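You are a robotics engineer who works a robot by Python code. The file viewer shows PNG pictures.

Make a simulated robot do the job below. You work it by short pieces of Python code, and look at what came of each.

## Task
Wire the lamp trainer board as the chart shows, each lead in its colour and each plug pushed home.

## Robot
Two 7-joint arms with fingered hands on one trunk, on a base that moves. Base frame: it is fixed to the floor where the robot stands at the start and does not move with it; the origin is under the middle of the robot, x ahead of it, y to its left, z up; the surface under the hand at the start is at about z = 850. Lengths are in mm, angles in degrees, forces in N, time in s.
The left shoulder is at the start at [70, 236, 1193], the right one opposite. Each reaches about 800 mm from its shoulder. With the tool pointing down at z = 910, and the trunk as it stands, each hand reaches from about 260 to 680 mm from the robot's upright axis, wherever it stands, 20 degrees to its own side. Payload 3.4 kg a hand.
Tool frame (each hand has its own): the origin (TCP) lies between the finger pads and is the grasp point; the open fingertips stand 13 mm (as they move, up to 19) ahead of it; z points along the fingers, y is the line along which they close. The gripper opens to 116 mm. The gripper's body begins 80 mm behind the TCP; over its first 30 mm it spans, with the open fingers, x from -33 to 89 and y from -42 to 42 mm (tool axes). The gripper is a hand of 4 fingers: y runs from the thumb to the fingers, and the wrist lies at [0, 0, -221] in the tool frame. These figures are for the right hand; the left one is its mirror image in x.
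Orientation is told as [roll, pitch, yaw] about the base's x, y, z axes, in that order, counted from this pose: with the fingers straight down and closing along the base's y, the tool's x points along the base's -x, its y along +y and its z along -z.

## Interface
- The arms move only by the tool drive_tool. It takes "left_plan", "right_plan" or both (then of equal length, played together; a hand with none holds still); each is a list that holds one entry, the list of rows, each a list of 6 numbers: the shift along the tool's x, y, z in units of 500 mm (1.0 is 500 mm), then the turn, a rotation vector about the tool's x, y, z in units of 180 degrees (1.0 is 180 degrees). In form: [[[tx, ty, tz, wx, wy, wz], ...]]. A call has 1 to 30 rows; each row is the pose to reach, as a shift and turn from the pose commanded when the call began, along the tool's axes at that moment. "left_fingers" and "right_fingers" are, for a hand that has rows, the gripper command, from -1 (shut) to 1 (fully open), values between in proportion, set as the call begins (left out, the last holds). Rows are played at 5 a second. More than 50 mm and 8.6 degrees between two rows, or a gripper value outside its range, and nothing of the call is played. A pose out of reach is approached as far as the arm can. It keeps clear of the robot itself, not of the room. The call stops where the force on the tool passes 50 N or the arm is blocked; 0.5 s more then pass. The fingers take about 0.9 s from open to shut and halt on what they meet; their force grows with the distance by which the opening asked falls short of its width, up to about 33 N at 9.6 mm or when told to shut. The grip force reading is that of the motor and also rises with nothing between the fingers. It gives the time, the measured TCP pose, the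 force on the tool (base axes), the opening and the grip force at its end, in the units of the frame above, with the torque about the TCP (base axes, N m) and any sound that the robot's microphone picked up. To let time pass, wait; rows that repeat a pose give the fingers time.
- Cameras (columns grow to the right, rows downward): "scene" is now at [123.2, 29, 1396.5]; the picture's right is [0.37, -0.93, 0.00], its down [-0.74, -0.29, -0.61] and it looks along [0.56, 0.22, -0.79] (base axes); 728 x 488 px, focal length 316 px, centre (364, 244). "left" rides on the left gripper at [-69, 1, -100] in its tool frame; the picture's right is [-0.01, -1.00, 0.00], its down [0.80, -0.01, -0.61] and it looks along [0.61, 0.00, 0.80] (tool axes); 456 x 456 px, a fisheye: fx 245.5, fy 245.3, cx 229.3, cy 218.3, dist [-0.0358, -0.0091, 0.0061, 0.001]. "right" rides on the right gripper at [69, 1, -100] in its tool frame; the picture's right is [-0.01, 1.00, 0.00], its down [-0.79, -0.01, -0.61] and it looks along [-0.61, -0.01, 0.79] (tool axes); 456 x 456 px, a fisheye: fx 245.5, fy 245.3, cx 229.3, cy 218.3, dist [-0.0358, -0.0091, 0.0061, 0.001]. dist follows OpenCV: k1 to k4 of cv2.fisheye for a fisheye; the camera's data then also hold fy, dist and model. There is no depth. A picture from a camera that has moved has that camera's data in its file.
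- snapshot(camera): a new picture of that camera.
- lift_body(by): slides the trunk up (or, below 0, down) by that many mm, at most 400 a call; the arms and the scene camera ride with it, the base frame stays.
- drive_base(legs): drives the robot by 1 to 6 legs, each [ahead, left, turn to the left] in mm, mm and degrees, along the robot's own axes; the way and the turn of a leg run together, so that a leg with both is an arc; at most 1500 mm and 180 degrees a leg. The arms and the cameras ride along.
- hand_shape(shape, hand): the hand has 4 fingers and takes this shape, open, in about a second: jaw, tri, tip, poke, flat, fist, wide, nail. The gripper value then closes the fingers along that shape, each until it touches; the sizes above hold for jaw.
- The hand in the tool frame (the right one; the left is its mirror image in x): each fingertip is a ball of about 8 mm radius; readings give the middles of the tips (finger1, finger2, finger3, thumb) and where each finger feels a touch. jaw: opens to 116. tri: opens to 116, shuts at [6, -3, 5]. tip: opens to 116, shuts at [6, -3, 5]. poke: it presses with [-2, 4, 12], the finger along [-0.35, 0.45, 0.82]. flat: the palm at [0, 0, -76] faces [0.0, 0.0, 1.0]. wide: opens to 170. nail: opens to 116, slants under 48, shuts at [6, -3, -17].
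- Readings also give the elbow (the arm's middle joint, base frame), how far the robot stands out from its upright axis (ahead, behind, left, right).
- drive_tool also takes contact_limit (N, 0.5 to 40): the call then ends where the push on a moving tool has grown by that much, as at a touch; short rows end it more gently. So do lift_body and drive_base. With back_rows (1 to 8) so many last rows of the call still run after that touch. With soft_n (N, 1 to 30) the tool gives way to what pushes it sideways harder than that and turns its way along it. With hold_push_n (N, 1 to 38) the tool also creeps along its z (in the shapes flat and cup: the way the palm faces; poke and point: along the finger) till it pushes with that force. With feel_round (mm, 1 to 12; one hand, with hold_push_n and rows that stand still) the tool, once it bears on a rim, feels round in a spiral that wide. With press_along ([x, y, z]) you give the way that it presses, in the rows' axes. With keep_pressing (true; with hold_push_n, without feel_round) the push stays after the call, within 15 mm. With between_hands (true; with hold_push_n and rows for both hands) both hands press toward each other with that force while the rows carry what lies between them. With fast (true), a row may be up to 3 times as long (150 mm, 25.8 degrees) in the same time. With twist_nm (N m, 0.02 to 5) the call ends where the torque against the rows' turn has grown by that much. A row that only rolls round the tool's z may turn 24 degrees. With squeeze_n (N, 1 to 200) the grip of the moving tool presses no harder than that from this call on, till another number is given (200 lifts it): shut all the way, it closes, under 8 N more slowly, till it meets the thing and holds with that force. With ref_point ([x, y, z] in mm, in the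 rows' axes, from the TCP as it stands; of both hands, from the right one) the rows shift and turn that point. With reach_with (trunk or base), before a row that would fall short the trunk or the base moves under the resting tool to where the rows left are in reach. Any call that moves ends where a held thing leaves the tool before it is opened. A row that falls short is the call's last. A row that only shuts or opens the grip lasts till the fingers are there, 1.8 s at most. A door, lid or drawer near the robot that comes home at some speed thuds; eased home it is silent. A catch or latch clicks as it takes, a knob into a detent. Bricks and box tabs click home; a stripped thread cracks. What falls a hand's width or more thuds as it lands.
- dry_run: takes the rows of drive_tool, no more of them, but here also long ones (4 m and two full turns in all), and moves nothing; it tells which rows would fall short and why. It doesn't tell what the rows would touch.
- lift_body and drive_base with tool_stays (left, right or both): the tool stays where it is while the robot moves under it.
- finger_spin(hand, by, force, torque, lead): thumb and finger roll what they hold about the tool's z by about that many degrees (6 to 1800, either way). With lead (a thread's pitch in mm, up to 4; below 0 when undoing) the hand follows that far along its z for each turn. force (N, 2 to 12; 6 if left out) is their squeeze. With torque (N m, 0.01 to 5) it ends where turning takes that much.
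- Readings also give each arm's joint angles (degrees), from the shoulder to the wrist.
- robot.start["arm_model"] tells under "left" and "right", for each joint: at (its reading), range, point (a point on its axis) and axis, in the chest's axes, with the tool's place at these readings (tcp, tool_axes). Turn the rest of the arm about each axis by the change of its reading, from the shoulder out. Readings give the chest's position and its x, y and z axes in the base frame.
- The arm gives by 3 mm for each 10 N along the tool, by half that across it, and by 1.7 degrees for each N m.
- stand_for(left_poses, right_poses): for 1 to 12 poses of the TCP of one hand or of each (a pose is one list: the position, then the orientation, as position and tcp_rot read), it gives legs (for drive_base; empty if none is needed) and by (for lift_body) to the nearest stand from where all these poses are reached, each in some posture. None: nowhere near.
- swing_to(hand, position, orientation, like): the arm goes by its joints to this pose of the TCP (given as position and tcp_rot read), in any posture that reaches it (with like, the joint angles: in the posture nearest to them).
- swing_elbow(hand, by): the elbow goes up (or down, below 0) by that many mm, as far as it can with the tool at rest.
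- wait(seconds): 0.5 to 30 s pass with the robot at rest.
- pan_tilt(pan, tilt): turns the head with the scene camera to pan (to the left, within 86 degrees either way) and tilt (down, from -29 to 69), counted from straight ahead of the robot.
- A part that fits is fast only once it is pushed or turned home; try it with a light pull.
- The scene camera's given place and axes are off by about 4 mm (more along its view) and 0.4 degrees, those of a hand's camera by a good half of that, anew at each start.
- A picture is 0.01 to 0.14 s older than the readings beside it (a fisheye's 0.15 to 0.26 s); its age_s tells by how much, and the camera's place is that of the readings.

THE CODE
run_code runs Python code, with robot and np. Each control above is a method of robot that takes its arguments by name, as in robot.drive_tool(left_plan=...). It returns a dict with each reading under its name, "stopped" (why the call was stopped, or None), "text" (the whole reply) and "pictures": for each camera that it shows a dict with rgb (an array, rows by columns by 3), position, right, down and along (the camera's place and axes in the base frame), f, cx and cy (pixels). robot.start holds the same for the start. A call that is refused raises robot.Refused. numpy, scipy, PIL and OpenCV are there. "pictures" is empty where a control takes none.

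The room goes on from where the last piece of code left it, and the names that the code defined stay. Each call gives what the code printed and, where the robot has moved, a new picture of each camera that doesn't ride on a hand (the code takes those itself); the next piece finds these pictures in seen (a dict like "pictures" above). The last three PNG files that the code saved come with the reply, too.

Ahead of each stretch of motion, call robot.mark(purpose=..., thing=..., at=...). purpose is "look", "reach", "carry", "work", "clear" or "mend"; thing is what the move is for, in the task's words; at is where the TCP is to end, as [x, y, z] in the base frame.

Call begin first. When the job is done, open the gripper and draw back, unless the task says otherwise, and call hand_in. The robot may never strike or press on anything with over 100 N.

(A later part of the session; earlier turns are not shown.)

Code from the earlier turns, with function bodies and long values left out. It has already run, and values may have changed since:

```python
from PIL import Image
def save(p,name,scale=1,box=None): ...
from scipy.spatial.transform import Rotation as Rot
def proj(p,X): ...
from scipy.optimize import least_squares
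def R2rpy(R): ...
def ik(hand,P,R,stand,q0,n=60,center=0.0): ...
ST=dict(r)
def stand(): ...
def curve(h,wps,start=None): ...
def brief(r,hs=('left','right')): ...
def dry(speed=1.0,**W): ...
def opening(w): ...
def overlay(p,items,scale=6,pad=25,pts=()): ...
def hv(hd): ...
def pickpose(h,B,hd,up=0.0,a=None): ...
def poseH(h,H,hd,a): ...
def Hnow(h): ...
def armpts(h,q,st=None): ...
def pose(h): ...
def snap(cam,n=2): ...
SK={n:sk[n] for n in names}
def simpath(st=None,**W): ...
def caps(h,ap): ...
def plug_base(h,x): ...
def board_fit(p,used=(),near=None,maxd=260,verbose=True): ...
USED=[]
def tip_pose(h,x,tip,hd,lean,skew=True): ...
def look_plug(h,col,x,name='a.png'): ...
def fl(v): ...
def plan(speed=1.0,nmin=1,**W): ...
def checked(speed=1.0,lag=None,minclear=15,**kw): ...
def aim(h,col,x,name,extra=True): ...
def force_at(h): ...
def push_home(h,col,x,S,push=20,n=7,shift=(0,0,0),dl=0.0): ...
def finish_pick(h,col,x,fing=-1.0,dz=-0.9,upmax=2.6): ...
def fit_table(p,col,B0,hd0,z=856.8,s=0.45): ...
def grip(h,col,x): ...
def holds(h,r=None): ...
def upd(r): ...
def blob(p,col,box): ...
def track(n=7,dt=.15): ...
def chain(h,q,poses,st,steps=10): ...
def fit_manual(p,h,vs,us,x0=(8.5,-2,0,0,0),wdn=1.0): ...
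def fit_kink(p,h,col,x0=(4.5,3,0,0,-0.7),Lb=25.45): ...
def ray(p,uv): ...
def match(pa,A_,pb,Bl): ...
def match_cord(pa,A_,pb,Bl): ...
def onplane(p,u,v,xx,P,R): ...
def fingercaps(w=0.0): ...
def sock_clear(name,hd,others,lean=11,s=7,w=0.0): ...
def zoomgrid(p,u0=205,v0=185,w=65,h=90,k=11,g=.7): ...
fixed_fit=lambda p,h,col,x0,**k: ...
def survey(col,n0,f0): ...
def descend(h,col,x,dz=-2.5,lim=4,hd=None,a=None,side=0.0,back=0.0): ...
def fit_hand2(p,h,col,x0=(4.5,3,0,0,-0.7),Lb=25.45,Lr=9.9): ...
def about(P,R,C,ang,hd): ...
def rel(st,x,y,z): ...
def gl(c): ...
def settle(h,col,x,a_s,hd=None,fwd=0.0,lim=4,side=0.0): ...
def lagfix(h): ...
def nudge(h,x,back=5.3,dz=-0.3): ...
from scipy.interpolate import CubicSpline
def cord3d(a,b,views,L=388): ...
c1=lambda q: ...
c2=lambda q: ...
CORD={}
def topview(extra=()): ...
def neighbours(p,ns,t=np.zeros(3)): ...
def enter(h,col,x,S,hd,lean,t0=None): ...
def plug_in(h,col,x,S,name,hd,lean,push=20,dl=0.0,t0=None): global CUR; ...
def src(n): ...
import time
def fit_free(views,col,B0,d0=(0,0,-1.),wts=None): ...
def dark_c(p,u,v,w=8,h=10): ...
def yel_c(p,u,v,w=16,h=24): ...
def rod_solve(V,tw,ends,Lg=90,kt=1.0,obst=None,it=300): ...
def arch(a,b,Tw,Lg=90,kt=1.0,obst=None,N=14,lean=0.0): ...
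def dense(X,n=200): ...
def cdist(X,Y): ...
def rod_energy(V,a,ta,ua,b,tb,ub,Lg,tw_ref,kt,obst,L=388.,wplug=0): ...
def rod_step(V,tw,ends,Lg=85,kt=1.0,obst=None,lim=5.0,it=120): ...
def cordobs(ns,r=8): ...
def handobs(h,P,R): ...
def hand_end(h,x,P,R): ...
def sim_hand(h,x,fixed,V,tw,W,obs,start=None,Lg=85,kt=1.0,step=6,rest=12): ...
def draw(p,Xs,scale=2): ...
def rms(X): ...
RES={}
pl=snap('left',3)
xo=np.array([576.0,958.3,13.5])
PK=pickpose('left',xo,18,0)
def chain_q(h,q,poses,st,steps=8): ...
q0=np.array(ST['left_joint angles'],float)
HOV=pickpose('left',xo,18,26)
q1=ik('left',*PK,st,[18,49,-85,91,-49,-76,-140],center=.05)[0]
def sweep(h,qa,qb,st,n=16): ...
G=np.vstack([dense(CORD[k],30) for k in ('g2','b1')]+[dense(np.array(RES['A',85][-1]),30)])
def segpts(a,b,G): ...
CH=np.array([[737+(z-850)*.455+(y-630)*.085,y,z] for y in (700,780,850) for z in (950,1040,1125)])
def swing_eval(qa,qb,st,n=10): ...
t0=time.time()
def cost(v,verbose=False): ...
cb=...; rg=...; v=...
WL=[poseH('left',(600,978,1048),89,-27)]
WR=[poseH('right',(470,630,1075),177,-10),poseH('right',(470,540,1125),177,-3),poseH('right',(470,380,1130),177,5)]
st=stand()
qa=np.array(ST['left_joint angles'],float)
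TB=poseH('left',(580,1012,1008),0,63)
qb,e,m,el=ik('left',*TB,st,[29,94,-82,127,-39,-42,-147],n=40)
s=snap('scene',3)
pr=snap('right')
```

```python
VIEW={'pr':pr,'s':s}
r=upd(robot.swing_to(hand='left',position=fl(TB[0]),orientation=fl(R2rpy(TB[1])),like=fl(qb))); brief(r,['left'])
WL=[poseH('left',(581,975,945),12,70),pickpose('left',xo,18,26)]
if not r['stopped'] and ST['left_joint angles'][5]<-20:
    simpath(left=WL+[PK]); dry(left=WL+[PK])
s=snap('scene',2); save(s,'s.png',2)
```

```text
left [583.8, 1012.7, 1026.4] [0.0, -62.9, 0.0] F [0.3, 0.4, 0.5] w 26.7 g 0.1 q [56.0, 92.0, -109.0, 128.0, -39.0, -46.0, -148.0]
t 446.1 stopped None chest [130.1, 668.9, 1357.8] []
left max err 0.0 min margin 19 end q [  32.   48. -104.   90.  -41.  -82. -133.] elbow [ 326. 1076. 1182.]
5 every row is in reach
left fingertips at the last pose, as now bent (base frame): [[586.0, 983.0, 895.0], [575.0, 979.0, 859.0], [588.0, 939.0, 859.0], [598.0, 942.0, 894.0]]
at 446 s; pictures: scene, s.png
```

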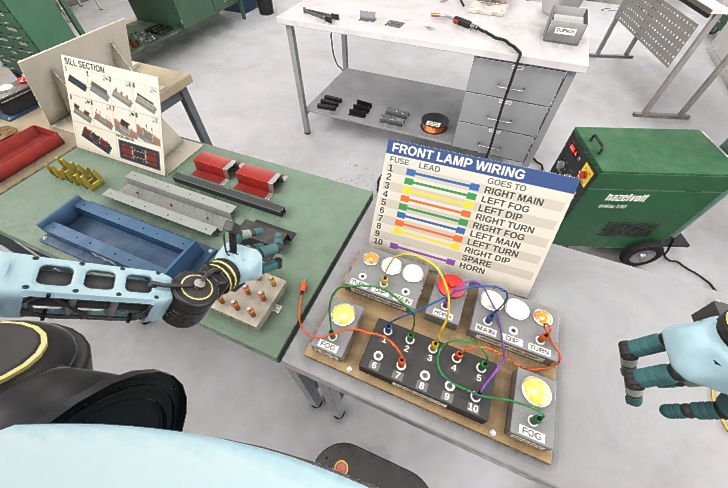

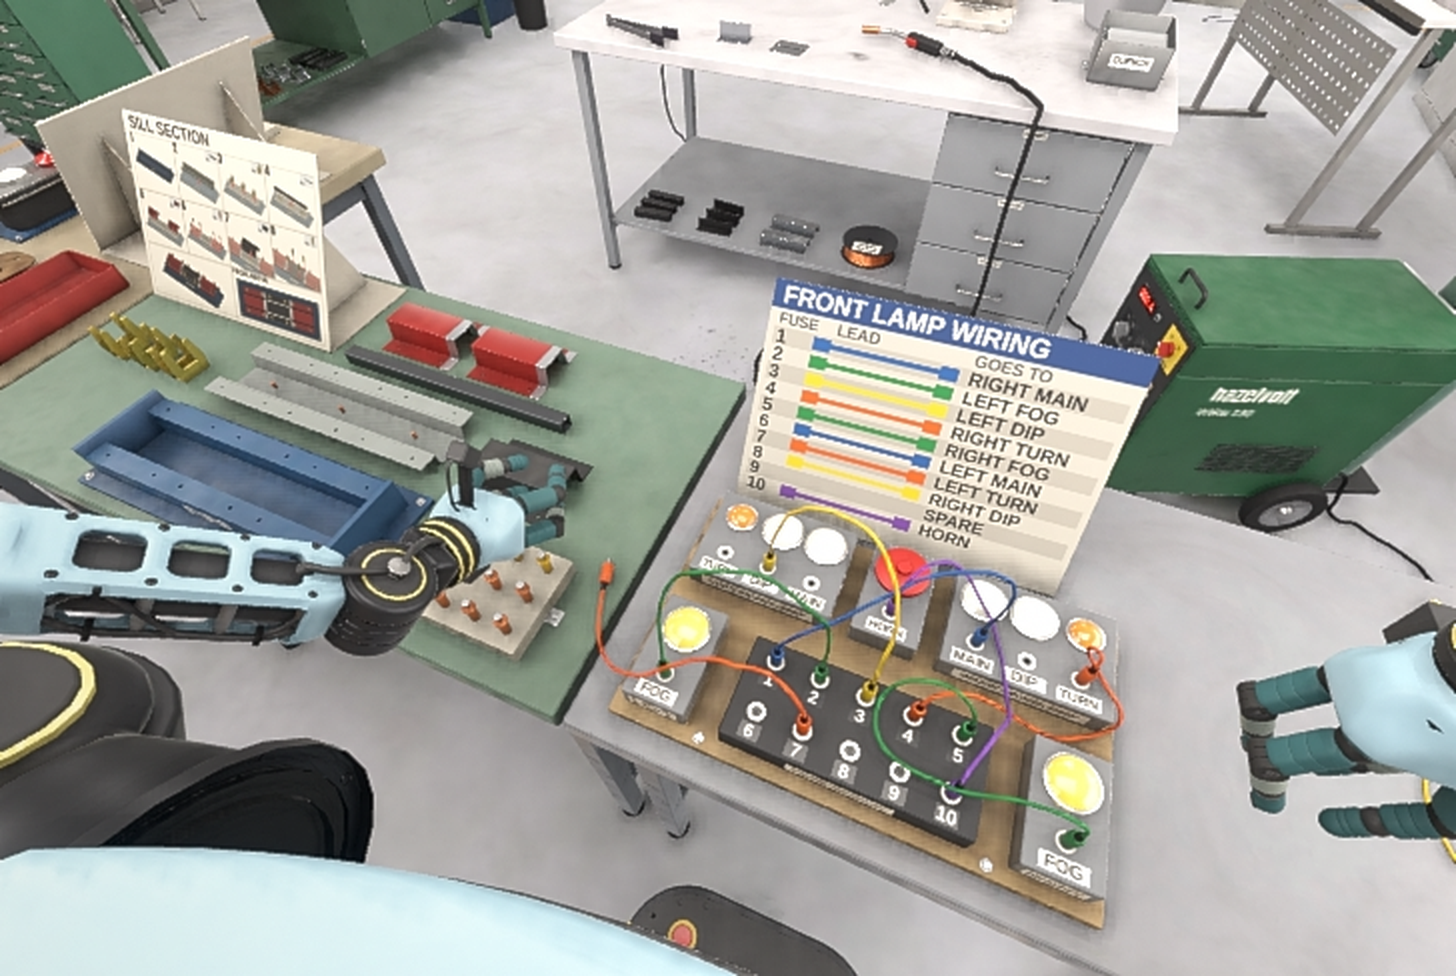

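```python
WL=[poseH('left',(581,972,950),12,70),pickpose('left',xo,17,28)]
r=checked(left=WL,lf=opening(22),speed=0.6)
xo2,e=look_plug('left','orange',xo)
pl3=snap('left',3); save(pl3,'l.png',2); s=snap('scene',2); save(s,'s.png',4,(200,220,400,400))
for z in (853,855,856.8,859):
    x1,e1=fit_table(pl3,'orange',xo2[:2],xo2[2],z=z); x2,e2=fit_table(pl,'orange',xo2[:2],xo2[2],z=z); print(z,x1,round(e1,3),x2,round(e2,3))
```

```text
left [579.6, 958.2, 904.5] [0.0, -73.2, 17.1] F [0.2, -0.3, -0.1] w 21.7 g 0.0 q [39.0, 52.0, -110.0, 99.0, -39.0, -85.0, -134.0]
t 448.7 stopped None chest [130.0, 668.8, 1356.8] ["left joints allow a turn about the tool's z of: [50.0, -320.0]"]
left [575.59 957.9   13.95] 0.09 back 4.4 side 0.0 up 28.8 dyaw 3.1
853 [577.76 958.58  13.92] 0.093 [575.6  957.91  13.55] 0.071
855 [576.62 958.22  13.93] 0.088 [575.92 957.81  13.58] 0.066
856.8 [575.59 957.9   13.94] 0.093 [576.22 957.72  13.6 ] 0.062
859 [574.34 957.51  13.96] 0.108 [576.58 957.61  13.61] 0.06
at 449 s; pictures: scene, a.png, l.png, s.png
```

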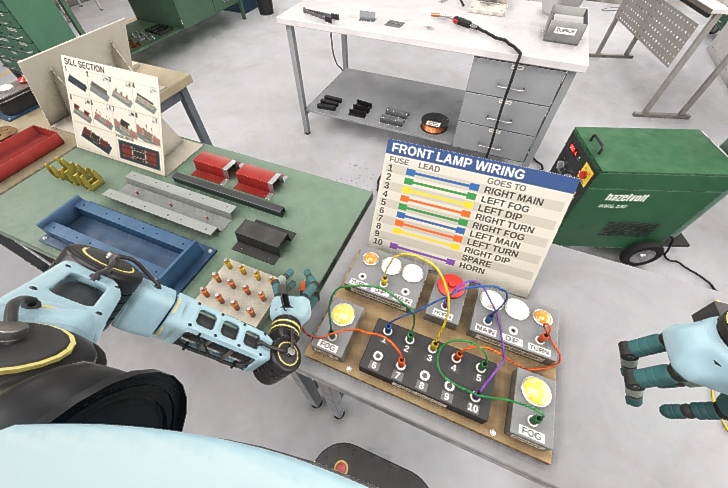

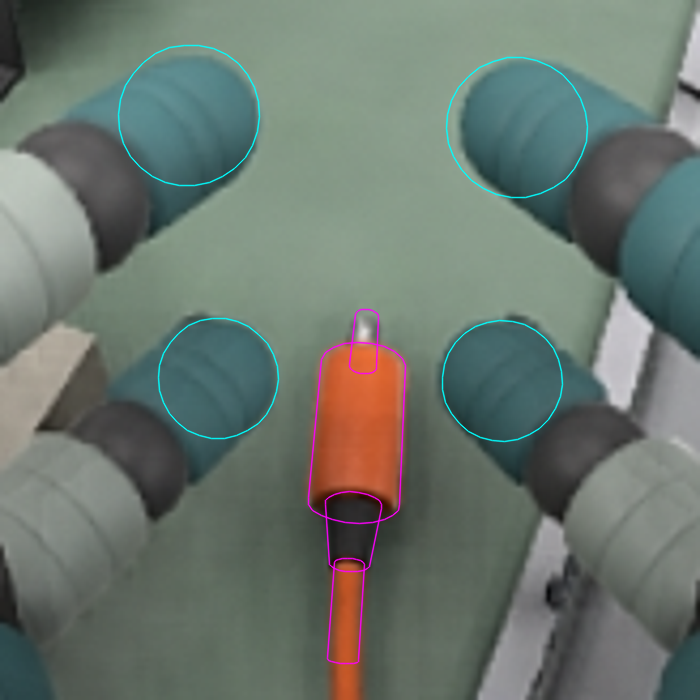

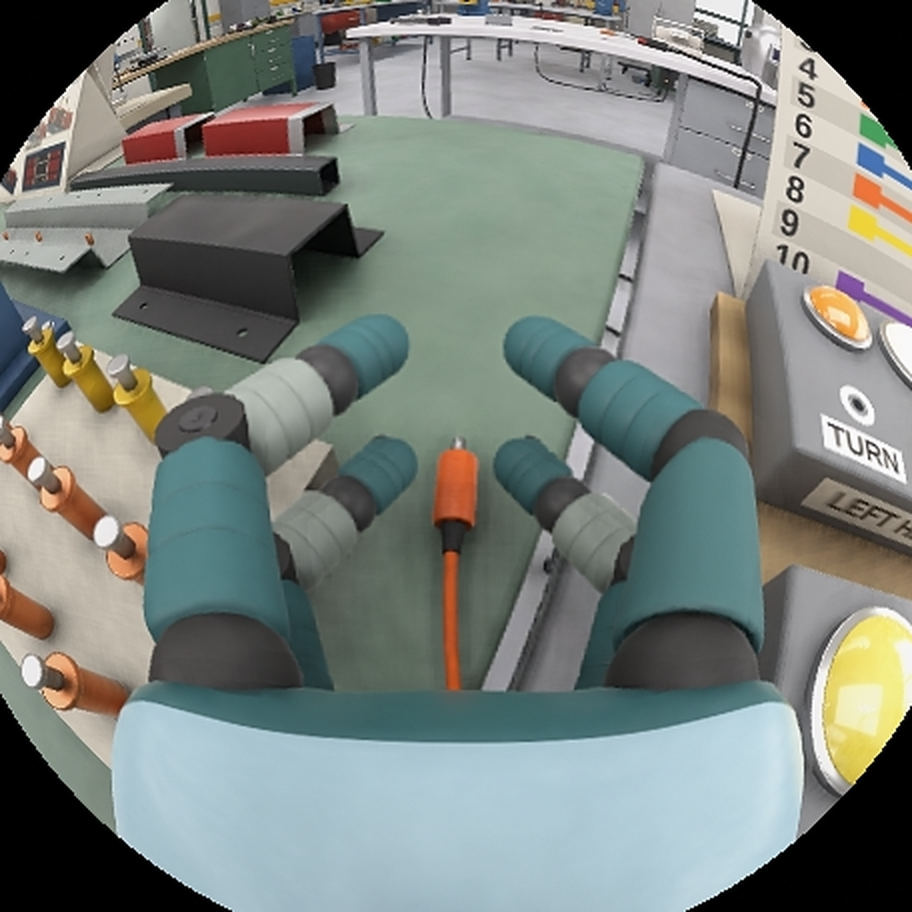

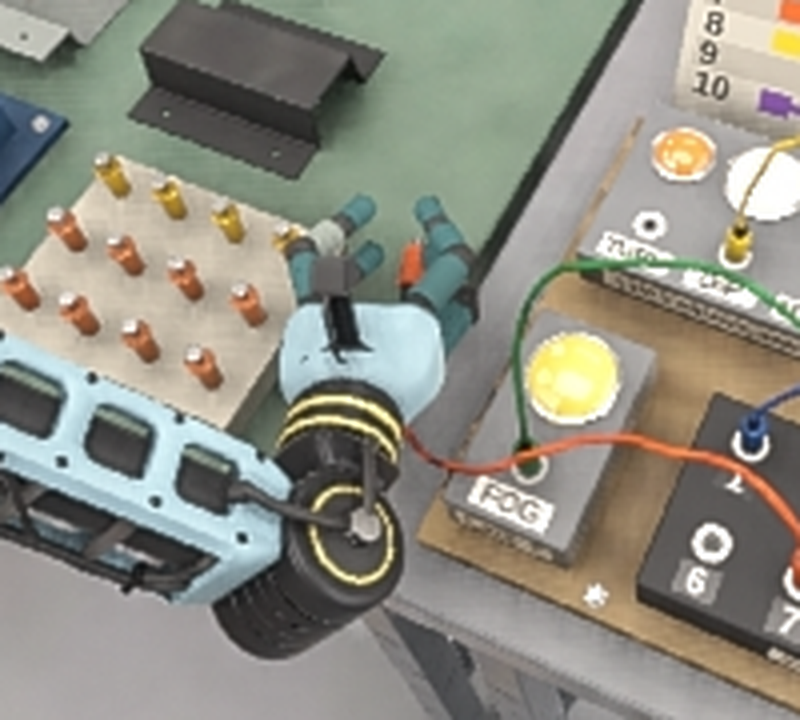

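```python
xo3,e=descend('left','orange',xo2,dz=-3.5,lim=5,hd=17,back=-0.3)
p=snap('left'); save(p,'l.png',2)
```

```text
free F [0.8, 0.4, 5.0] T [-0.01, -0.04, 0.0] [None, [24.5, 20.3, 11.4], [23.5, -18.8, 11.9], None]
left [576.53 957.94  13.45] 0.11 back 5.9 side 1.6 up 0.2 dyaw 3.5
at 451 s; pictures: scene, a.png, l.png
```

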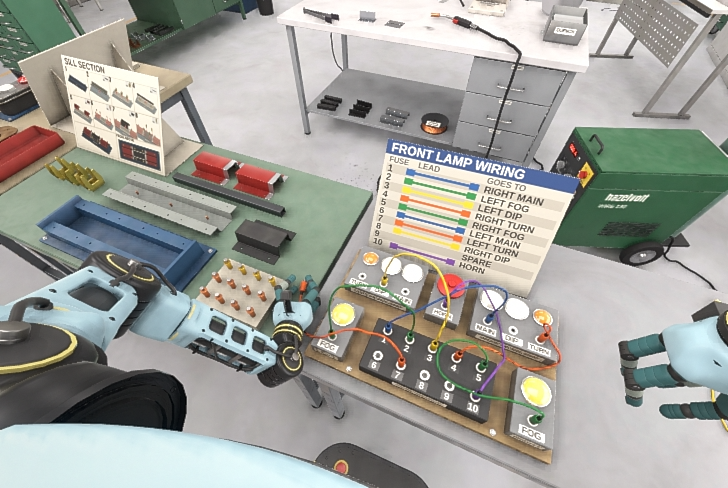

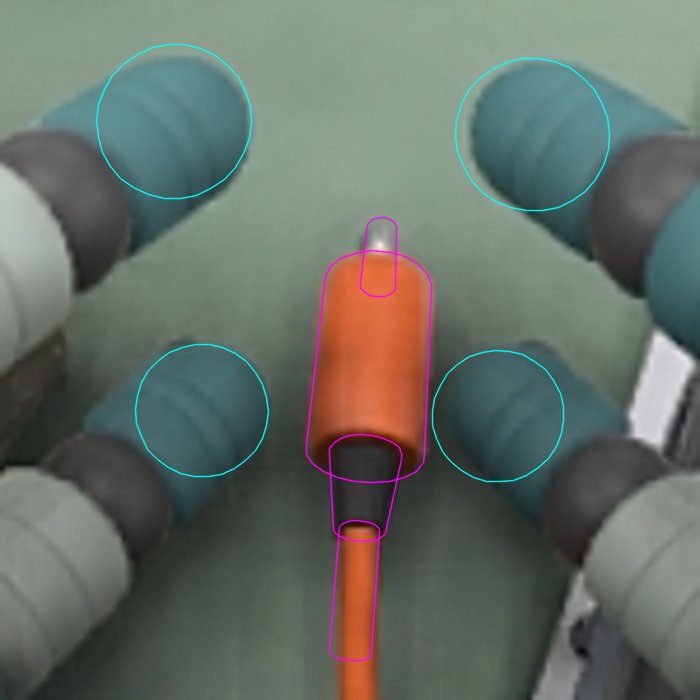

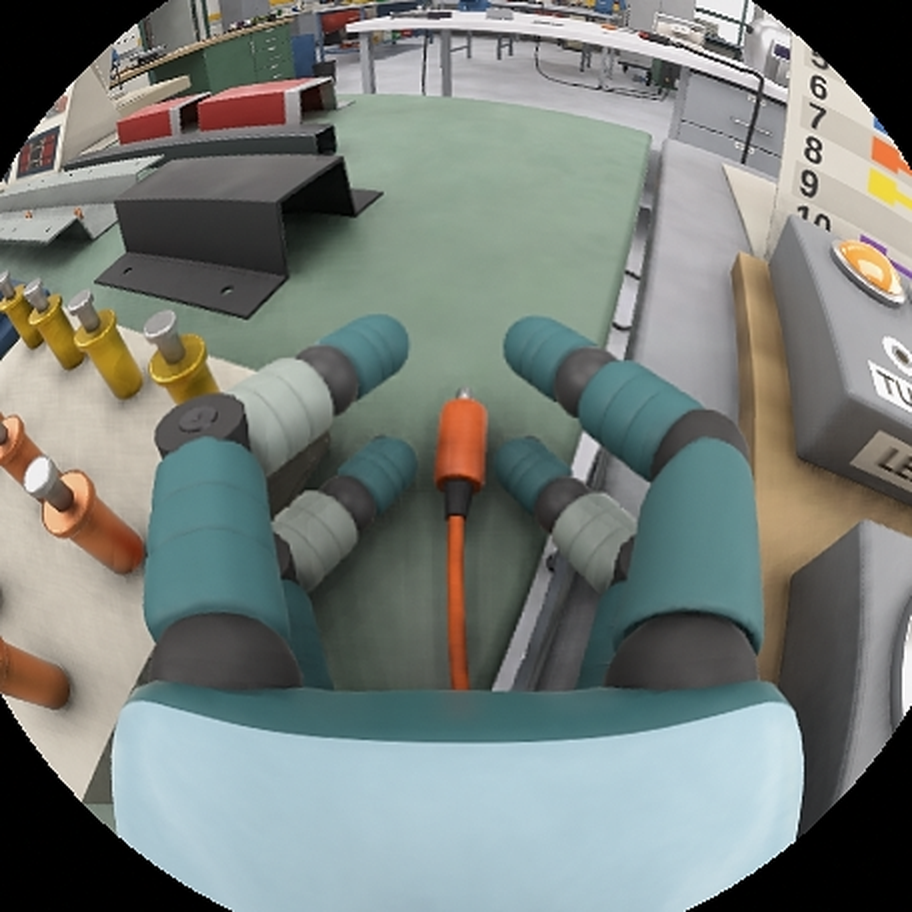

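```python
grip('left','orange',xo3); holds('left')
p=snap('left',3); xl,e=fit_hand2(p,'left','orange',(5.5,0,0,0,-0.7)); print(xl,e)
Image.fromarray(overlay(p,[plug_base('left',xl)],pad=10)).save('a.png')
# yellow arch in 3D from the earlier pair of pictures
s_,pr_=VIEW['s'],VIEW['pr']
vs=np.array([(872,680),(888,650),(899,610),(895,570),(878,535),(850,513),(815,509),(788,520),(773,542)])/2
vr=np.array([(760,340),(790,388),(825,445),(860,500),(878,530),(888,525),(880,505),(860,485),(835,455)])/2
Xy,e=cord3d('3','LD',[(s_,vs),(pr_,vr)]); print(e,np.round(Xy[::6]))
Image.fromarray(np.hstack([draw(s_,[Xy,CORD['b1'],CORD['g2']],3)[700:1150,900:1750],draw(pr_,[Xy,CORD['b1'],CORD['g2']],3)[400:850,900:1368]])).save('b.png')
```

```text
grip 33.0 F [-0.1, -1.3, 4.5] touch [None, [19.1, 5.1, 3.3], [19.3, -8.8, 6.4], None] [[-19.2, 5.0, 2.4], [18.9, 9.8, 3.7], [19.1, -12.6, 4.8], [-18.1, -4.4, 2.4]]
left holds: half gap 7.0, offset 0.2
[ 5.93  1.18 -5.65  0.17 -0.7 ] [ 0. -0. -0. 12.]
0.6898135155081536 [[ 515.  623.  934.]
 [ 527.  620.  961.]
 [ 536.  619.  994.]
 [ 544.  620. 1023.]
 [ 553.  624. 1044.]
 [ 562.  633. 1068.]
 [ 578.  650. 1085.]
 [ 600.  678. 1080.]
 [ 612.  710. 1064.]
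 [ 620.  734. 1037.]
 [ 630.  747.  999.]
 [ 635.  757.  956.]]
at 452 s; pictures: scene, a.png, b.png
```

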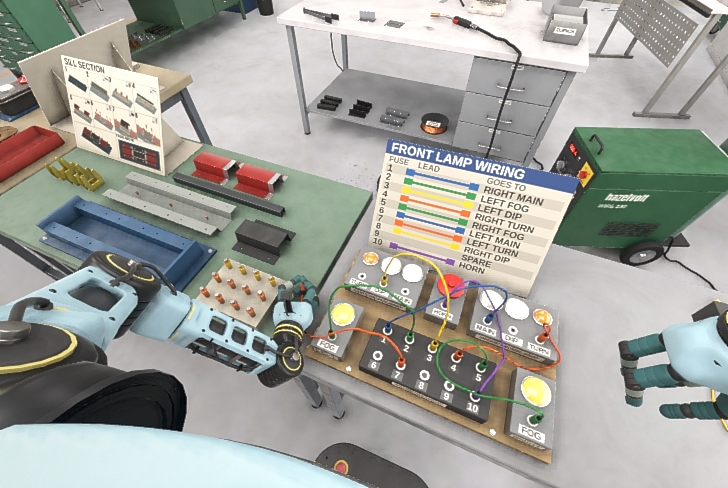

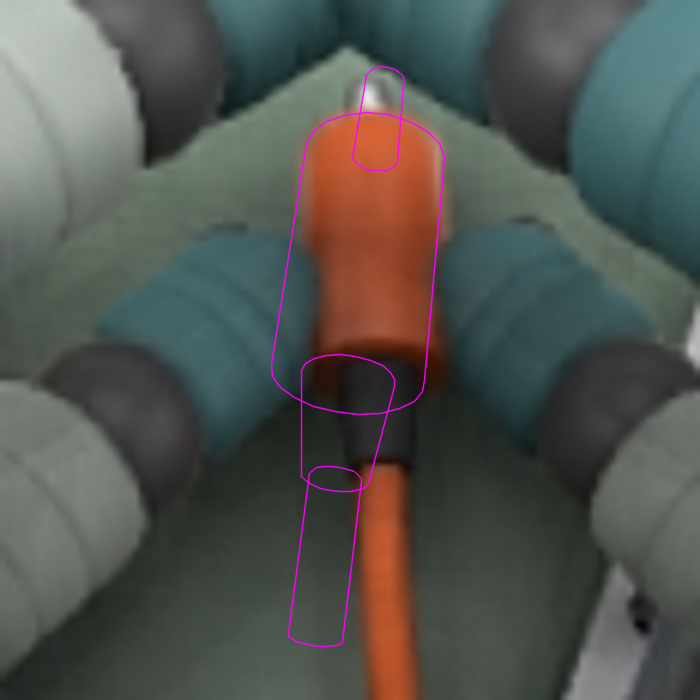

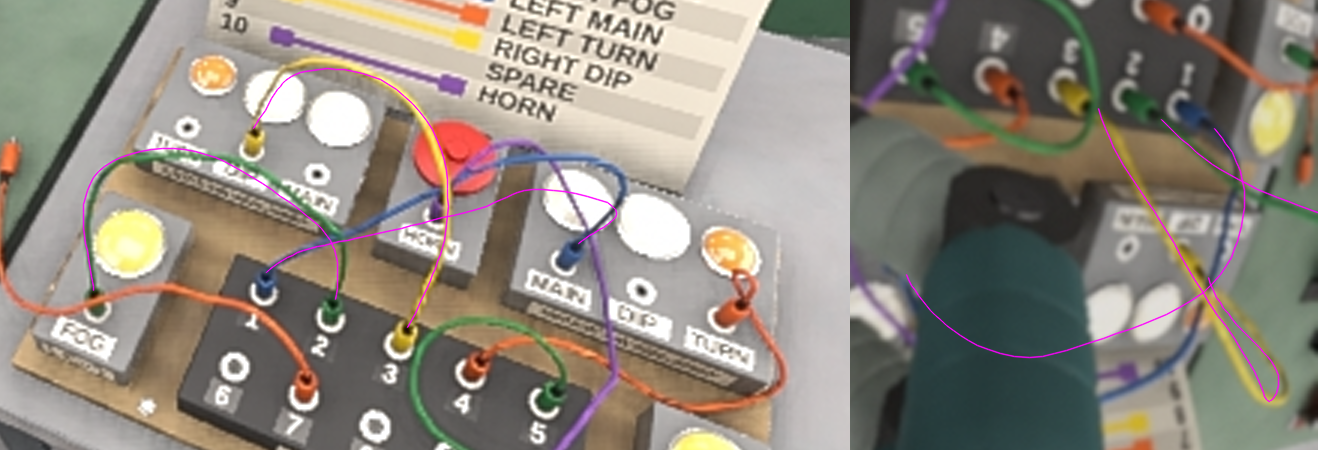

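```python
xl,e=fit_hand2(p,'left','orange',(5.9,1,1,-1.6,-0.7)); print(xl,e)
Image.fromarray(overlay(p,[plug_base('left',xl)],pad=10)).save('a.png')
CORD['y3']=Xy
vs=np.array([(780,642),(815,622),(860,603),(900,586),(940,574),(980,572),(1010,580),(1016,595),(1003,614),(986,628)])/2
vr=np.array([(835,347),(852,368),(857,405),(850,450),(835,490),(805,518),(770,533)])/2
pl0=pl
# blue: scene view plus the part seen by the right hand camera
def cord_fit(X0,views,L=388):
    a,b=X0[0],X0[-1]; K=7; tt=np.linspace(0,1,K+2); u=np.linspace(0,1,70); v0=dense(X0,K+2)[1:-1].ravel()
    def cv_(v): return CubicSpline(tt,np.vstack([a,v.reshape(K,3),b]))(u)
    def f(v):
        X=cv_(v); Xd=dense(X,300); o=[np.linalg.norm(q[:,None]-proj(p_,Xd)[None],axis=2).min(1) for p_,q in views]
        return np.r_[np.concatenate(o),(np.linalg.norm(np.diff(X,axis=0),axis=1)-L/69)*.8,np.diff(X,2,axis=0).ravel()*1.0,np.diff(X,3,axis=0).ravel()*3,(v-v0)*.01]
    o=least_squares(f,v0); return cv_(o.x),np.sqrt(np.mean(o.fun**2))
Xb,e=cord_fit(CORD['b1'],[(s_,vs),(pr_,vr)]); print(e,np.round(Xb[::7])); CORD['b1']=Xb
CORD.pop('o7',None)
Image.fromarray(topview()).save('b.png')
```

```text
[ 5.75 -0.19 -1.22 -1.07 -0.7 ] [-0.    0.02 -0.09 12.  ]
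0.23131261532544675 [[ 523.  722.  934.]
 [ 529.  708.  971.]
 [ 535.  684. 1002.]
 [ 545.  657. 1031.]
 [ 559.  629. 1057.]
 [ 575.  596. 1071.]
 [ 591.  559. 1067.]
 [ 603.  529. 1044.]
 [ 610.  514. 1009.]
 [ 612.  513.  968.]]
at 452 s; pictures: a.png, b.png
```

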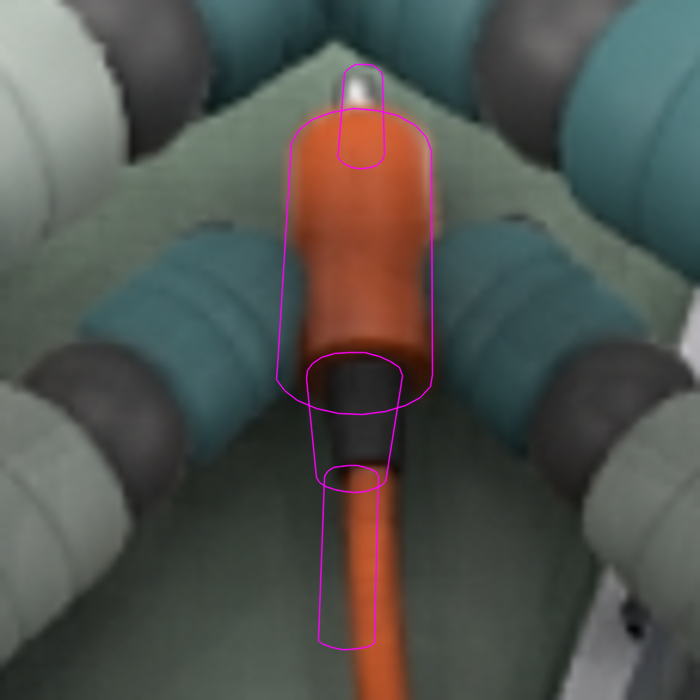

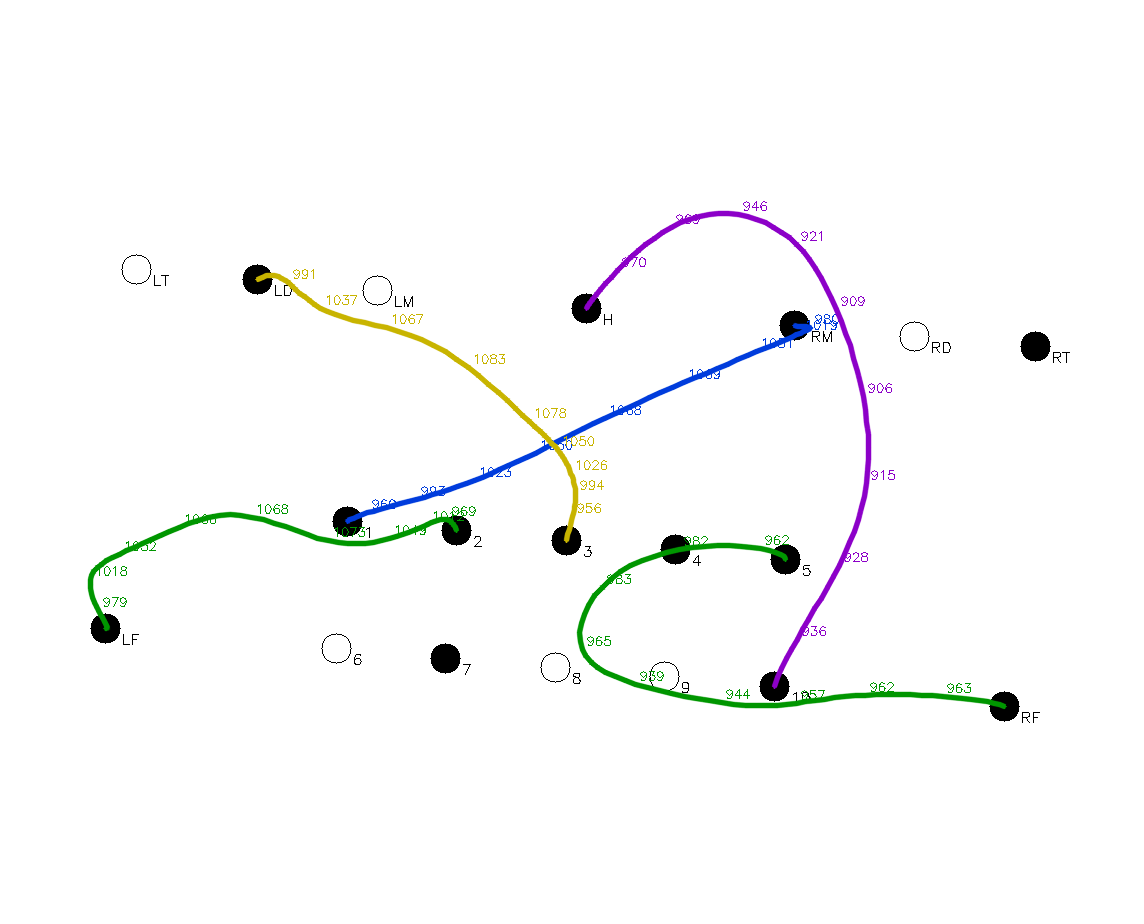

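```python
def handcaps(h,P,R,w=0.0):
    sx=1 if h=='right' else -1; M=lambda q:P+R@(np.array(q,float)*[sx,1,1])
    C=[(M(a),M(b),r_) for a,b,r_ in fingercaps(w)]
    for x_ in (-13,13):
        for y_ in (-20,20): C.append((M([x_,y_,-95]),M([x_,y_,-115]),21))
    C+=[(M([0,0,-125]),M([0,0,-190]),34),(M([0,0,-221]),M([0,0,-222]),58),(M([75,0,-104]),M([78,0,-112]),17),(M([75,0,-115]),M([25,0,-135]),12)]
    return C
def path_clear(h,W,ns,start=None,w=0.0,n=14):
    at,c=curve(h,W,start); P,R=at(np.linspace(0,1,n)); out={}
    for k in ns:
        Gk=np.vstack([dense(CORD[k],90)]+[CORD[k][i]-np.outer(np.linspace(0,30,7),[0,0,1]) for i in (0,-1)])
        out[k]=[round(min(segpts(a,b,Gk)-r_-2.3 for a,b,r_ in handcaps(h,p_,r2,w))) for p_,r2 in zip(P,R)]; print(k,out[k])
    return out
H0=Hnow('left'); SLT=SK['LT']+[1.5,1,0]; leanL=14.5
WO=[poseH('left',H0+[-8,-2,45],17,72),poseH('left',(535,935,1010),25,55),poseH('left',(520,870,1120),50,25),poseH('left',(570,810,1140),75,0),poseH('left',(645,822,1060),88,-12),tip_pose('left',xl,SLT+[2,2,36],90,leanL),tip_pose('left',xl,SLT+[0,0,11],90,leanL)]
path_clear('left',WO,['g2','y3','b1'],n=20); simpath(left=WO); dry(left=WO)
fixed7=(SK['7']+[0,0,35],np.array([0,0,1.]),hv(0))
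Xo=dense(np.array([fixed7[0],(464,690,962),(475,740,975),(474,790,958),(464,841,930),(461,866,907),(470,895,884),(510,935,860),(566,955,857)]),15)
obs=cordobs(['g2','y3','b1']); P,R=pose('left')
OUT={}
for Lg in (85,100):
    V,tw,out=sim_hand('left',xl,fixed7,Xo[1:-1].copy(),0.0,WO,obs,Lg=Lg,kt=0.0,rest=6); OUT[Lg]=out
    print(Lg,[round(np.linalg.norm(np.diff(X,axis=0),axis=1).sum()-388,1) for X in out[::8]]); print(np.round(out[-1][::2]).tolist())
Image.fromarray(draw(s_,OUT[85][::8]+[OUT[85][-1]],3)[600:1200,750:1500]).save('a.png')
```

```text
g2 [53, 50, 40, 38, 35, 40, 49, 62, 67, 66, 64, 64, 65, 70, 77, 84, 84, 77, 85, 91]
y3 [153, 154, 156, 164, 161, 157, 156, 156, 155, 152, 146, 139, 128, 118, 110, 96, 84, 69, 59, 45]
b1 [167, 167, 169, 170, 174, 180, 188, 194, 198, 198, 194, 185, 179, 177, 178, 174, 170, 154, 137, 121]
left max err 0.0 min margin 0 end q [  61.   45.  -84.   81.   85.  -64. -144.] elbow [ 409. 1060. 1257.]
19 every row is in reach
left fingertips at the last pose, as now bent (base frame): [[634.0, 855.0, 930.0], [630.0, 818.0, 939.0], [652.0, 818.0, 938.0], [643.0, 855.0, 931.0]]
85 [np.float64(0.1), np.float64(-0.1), np.float64(-0.1), np.float64(-0.1), np.float64(-0.0), np.float64(-0.1), np.float64(-0.0), np.float64(-0.1), np.float64(-0.1), np.float64(-0.1), np.float64(-0.1), np.float64(-0.0), np.float64(-0.1), np.float64(-0.1), np.float64(-0.1), np.float64(-0.1), np.float64(-0.1), np.float64(-0.1), np.float64(-0.1)]
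[[461.0, 678.0, 935.0], [467.0, 677.0, 990.0], [494.0, 685.0, 1037.0], [535.0, 707.0, 1066.0], [579.0, 740.0, 1072.0], [615.0, 777.0, 1052.0], [635.0, 806.0, 1010.0], [639.0, 817.0, 956.0]]
100 [np.float64(0.3), np.float64(-0.1), np.float64(-0.1), np.float64(-0.0), np.float64(-0.0), np.float64(-0.0), np.float64(0.0), np.float64(-0.1), np.float64(-0.0), np.float64(-0.0), np.float64(-0.0), np.float64(-0.1), np.float64(-0.0), np.float64(-0.0), np.float64(-0.0), np.float64(-0.1), np.float64(-0.0), np.float64(-0.0), np.float64(-0.0)]
[[461.0, 678.0, 935.0], [468.0, 678.0, 990.0], [492.0, 688.0, 1038.0], [532.0, 711.0, 1069.0], [575.0, 745.0, 1074.0], [611.0, 780.0, 1053.0], [633.0, 807.0, 1010.0], [639.0, 817.0, 956.0]]
at 452 s; pictures: scene, a.png
```

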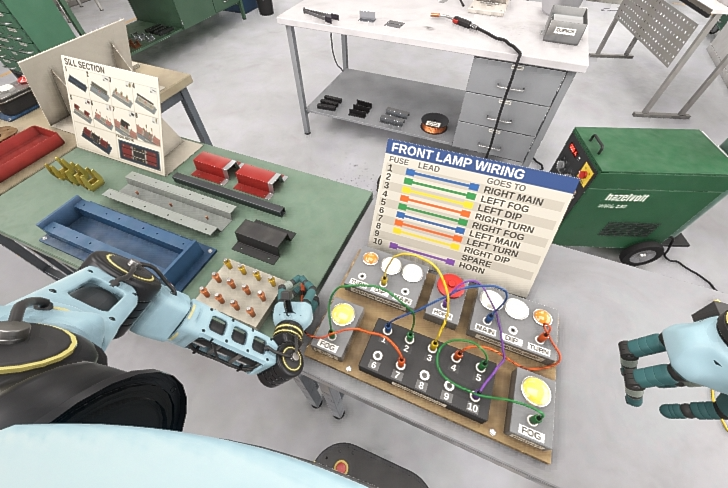

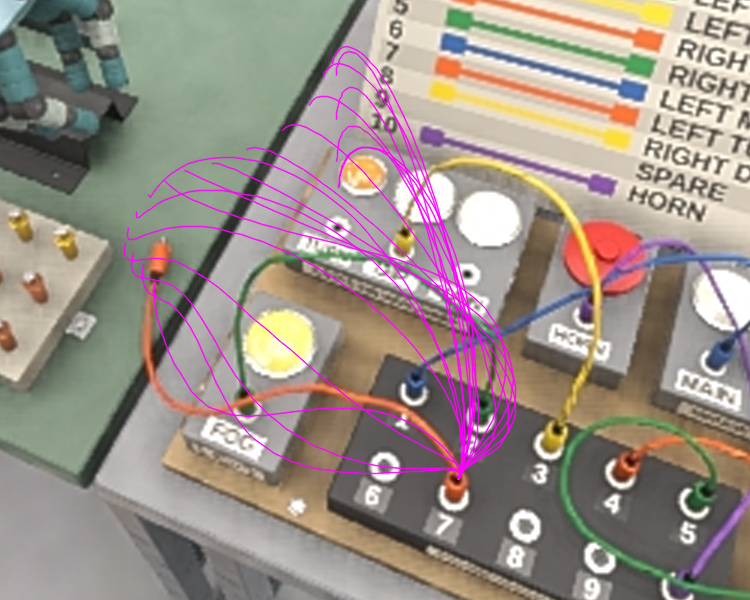

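```python
WO=[poseH('left',H0+[-3,-1,45],17,72),poseH('left',(555,945,1005),28,52),poseH('left',(540,880,1110),52,20),poseH('left',(575,815,1135),75,0)]
path_clear('left',WO,['g2'],n=16); simpath(left=WO)
robot.mark(purpose="carry",thing="orange lead: plug to LEFT TURN",at=fl(tip_pose('left',xl,SLT+[0,0,11],90,leanL)[0]))
r=checked(left=WO,speed=0.65); holds('left')
p=snap('left',2); save(p,'l.png',2); s=snap('scene',2); save(s,'s.png',3,(250,130,590,440))
xl,e=fit_hand2(p,'left','orange',(5.9,1,1,-1.6,-0.7)); print(xl,e); Image.fromarray(overlay(p,[plug_base('left',xl)],pad=10)).save('a.png')
```

```text
g2 [53, 52, 42, 36, 39, 47, 55, 62, 69, 75, 74, 71, 70, 69, 70, 73]
left max err 0.0 min margin 6 end q [  83.   53.  -82.  111.   88.  -94. -133.] elbow [ 410. 1086. 1340.]
left [581.2, 834.4, 1137.8] [0.4, 0.1, 74.9] F [-0.9, -1.0, -0.2] w 3.0 g 32.9 q [73.0, 50.0, -68.0, 111.0, 83.0, -101.0, -134.0]
t 457.1 stopped None chest [131.1, 668.1, 1353.5] ['left_touch: [-, [19.3, 4.5, 4.4], [18.5, -7.7, 4.7], -]', "left joints allow a turn about the tool's z of: [30.0, -310.0]"]
left holds: half gap 6.1, offset -0.1
[ 5.52 -0.54  0.68 -1.93 -0.7 ] [-0.01  0.03 -0.16 12.  ]
at 457 s; pictures: scene, l.png, s.png, a.png
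```

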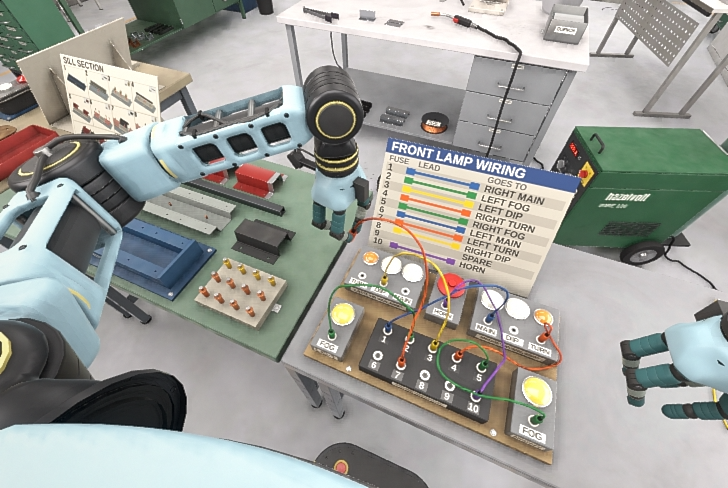

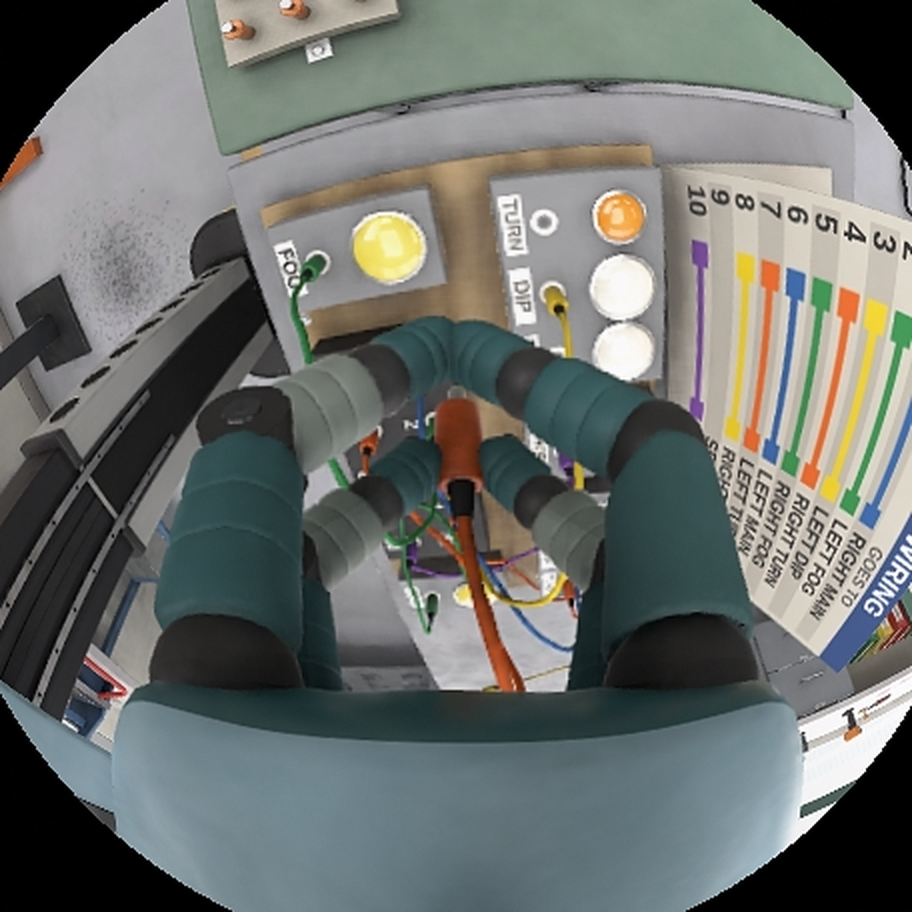

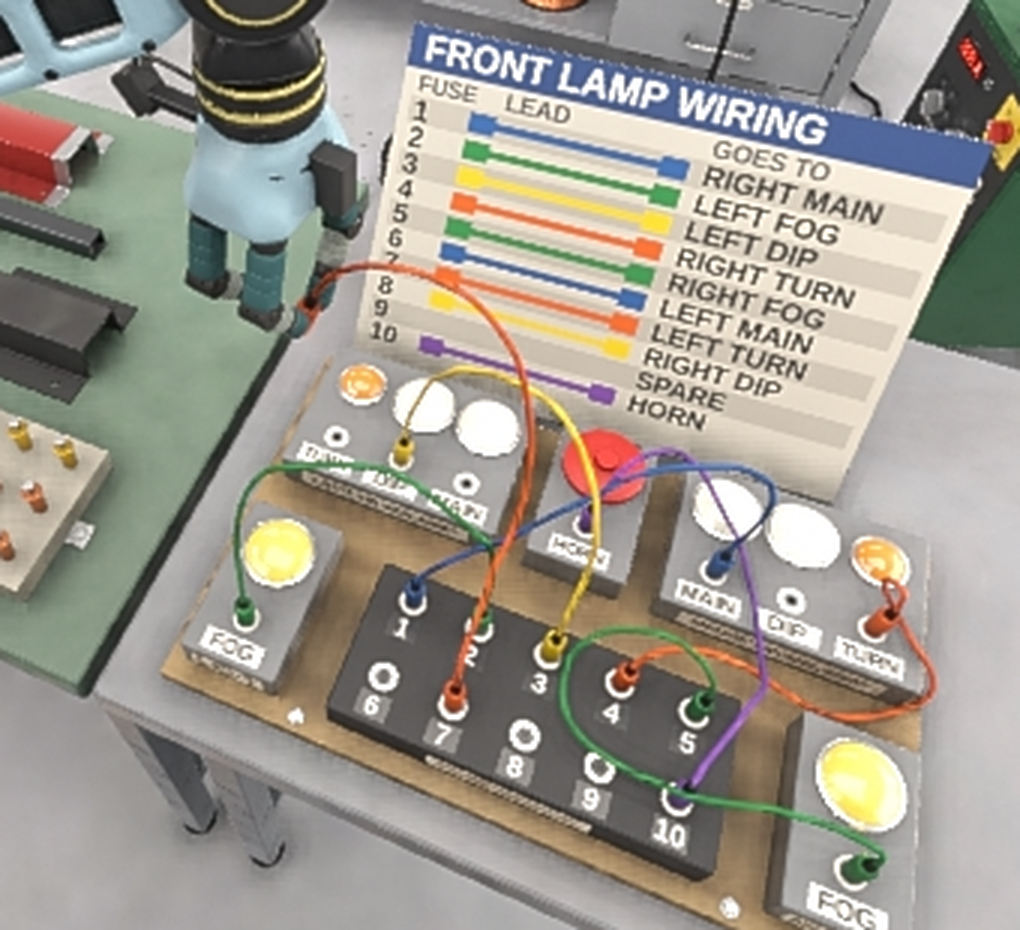

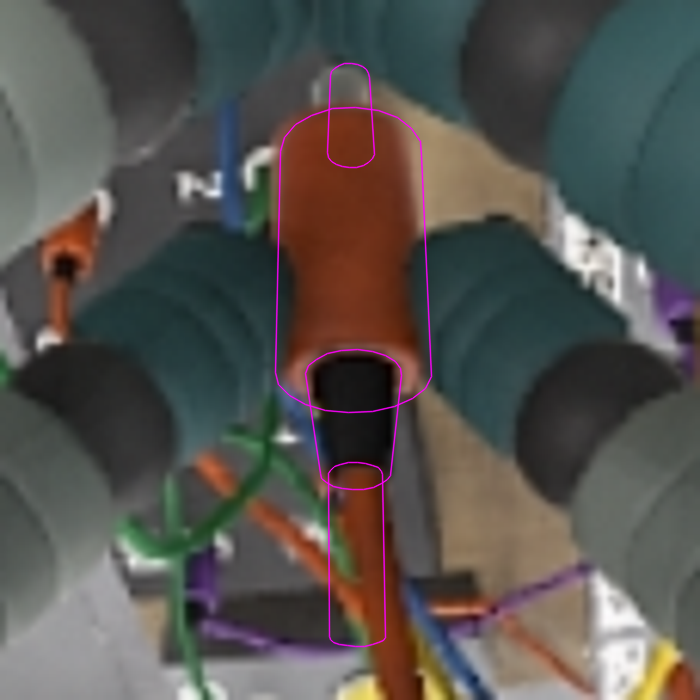

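```python
xl,e=fit_hand2(p,'left','orange',(5.6,0,3,-1.7,-0.7)); print(xl,e)
t,obs_=board_fit(p,USED,maxd=400); SLT=SK['LT']+t; leanL=14.5
WO=[poseH('left',(638,822,1065),88,-12),tip_pose('left',xl,SLT+[2,2,36],90,leanL),tip_pose('left',xl,SLT+[0,0,12],90,leanL)]
path_clear('left',WO,['g2','y3'],n=12)
r=checked(left=WO,speed=0.55); holds('left')
xl,S=aim('left','orange',xl,'LT')
s=snap('scene',2); save(s,'s.png',3,(250,130,590,440))
```

```text
[ 5.52 -0.53  1.02 -1.9  -0.7 ] [-0.    0.03 -0.16 12.  ]
board shift [1.12 0.37 0.  ] [('LT', 0.89, [-0.1, 0.0])]
g2 [73, 76, 82, 84, 82, 78, 72, 71, 75, 82, 86, 86]
y3 [113, 105, 99, 94, 88, 81, 74, 68, 63, 58, 52, 45]
left [638.1, 835.9, 940.4] [-1.0, 14.5, 89.7] F [-0.1, 0.0, -0.1] w 3.0 g 33.0 q [52.0, 46.0, -72.0, 85.0, 76.0, -68.0, -143.0]
t 459.7 stopped None chest [130.8, 668.0, 1355.8] ['left_touch: [-, [19.2, 5.7, 3.9], [19.1, -8.1, 4.6], -]', "left joints allow a turn about the tool's z of: [30.0, -320.0]"]
left holds: half gap 6.9, offset 0.1
no rings
[ 5.77  0.59  2.57 -1.6  -0.7 ] [-0.    0.01 -0.05 12.  ] tip-socket [ 1.85  0.28 11.6 ] axis [-0.027, 0.055, -0.998]
at 460 s; pictures: scene, a.png, h.png, s.png
```

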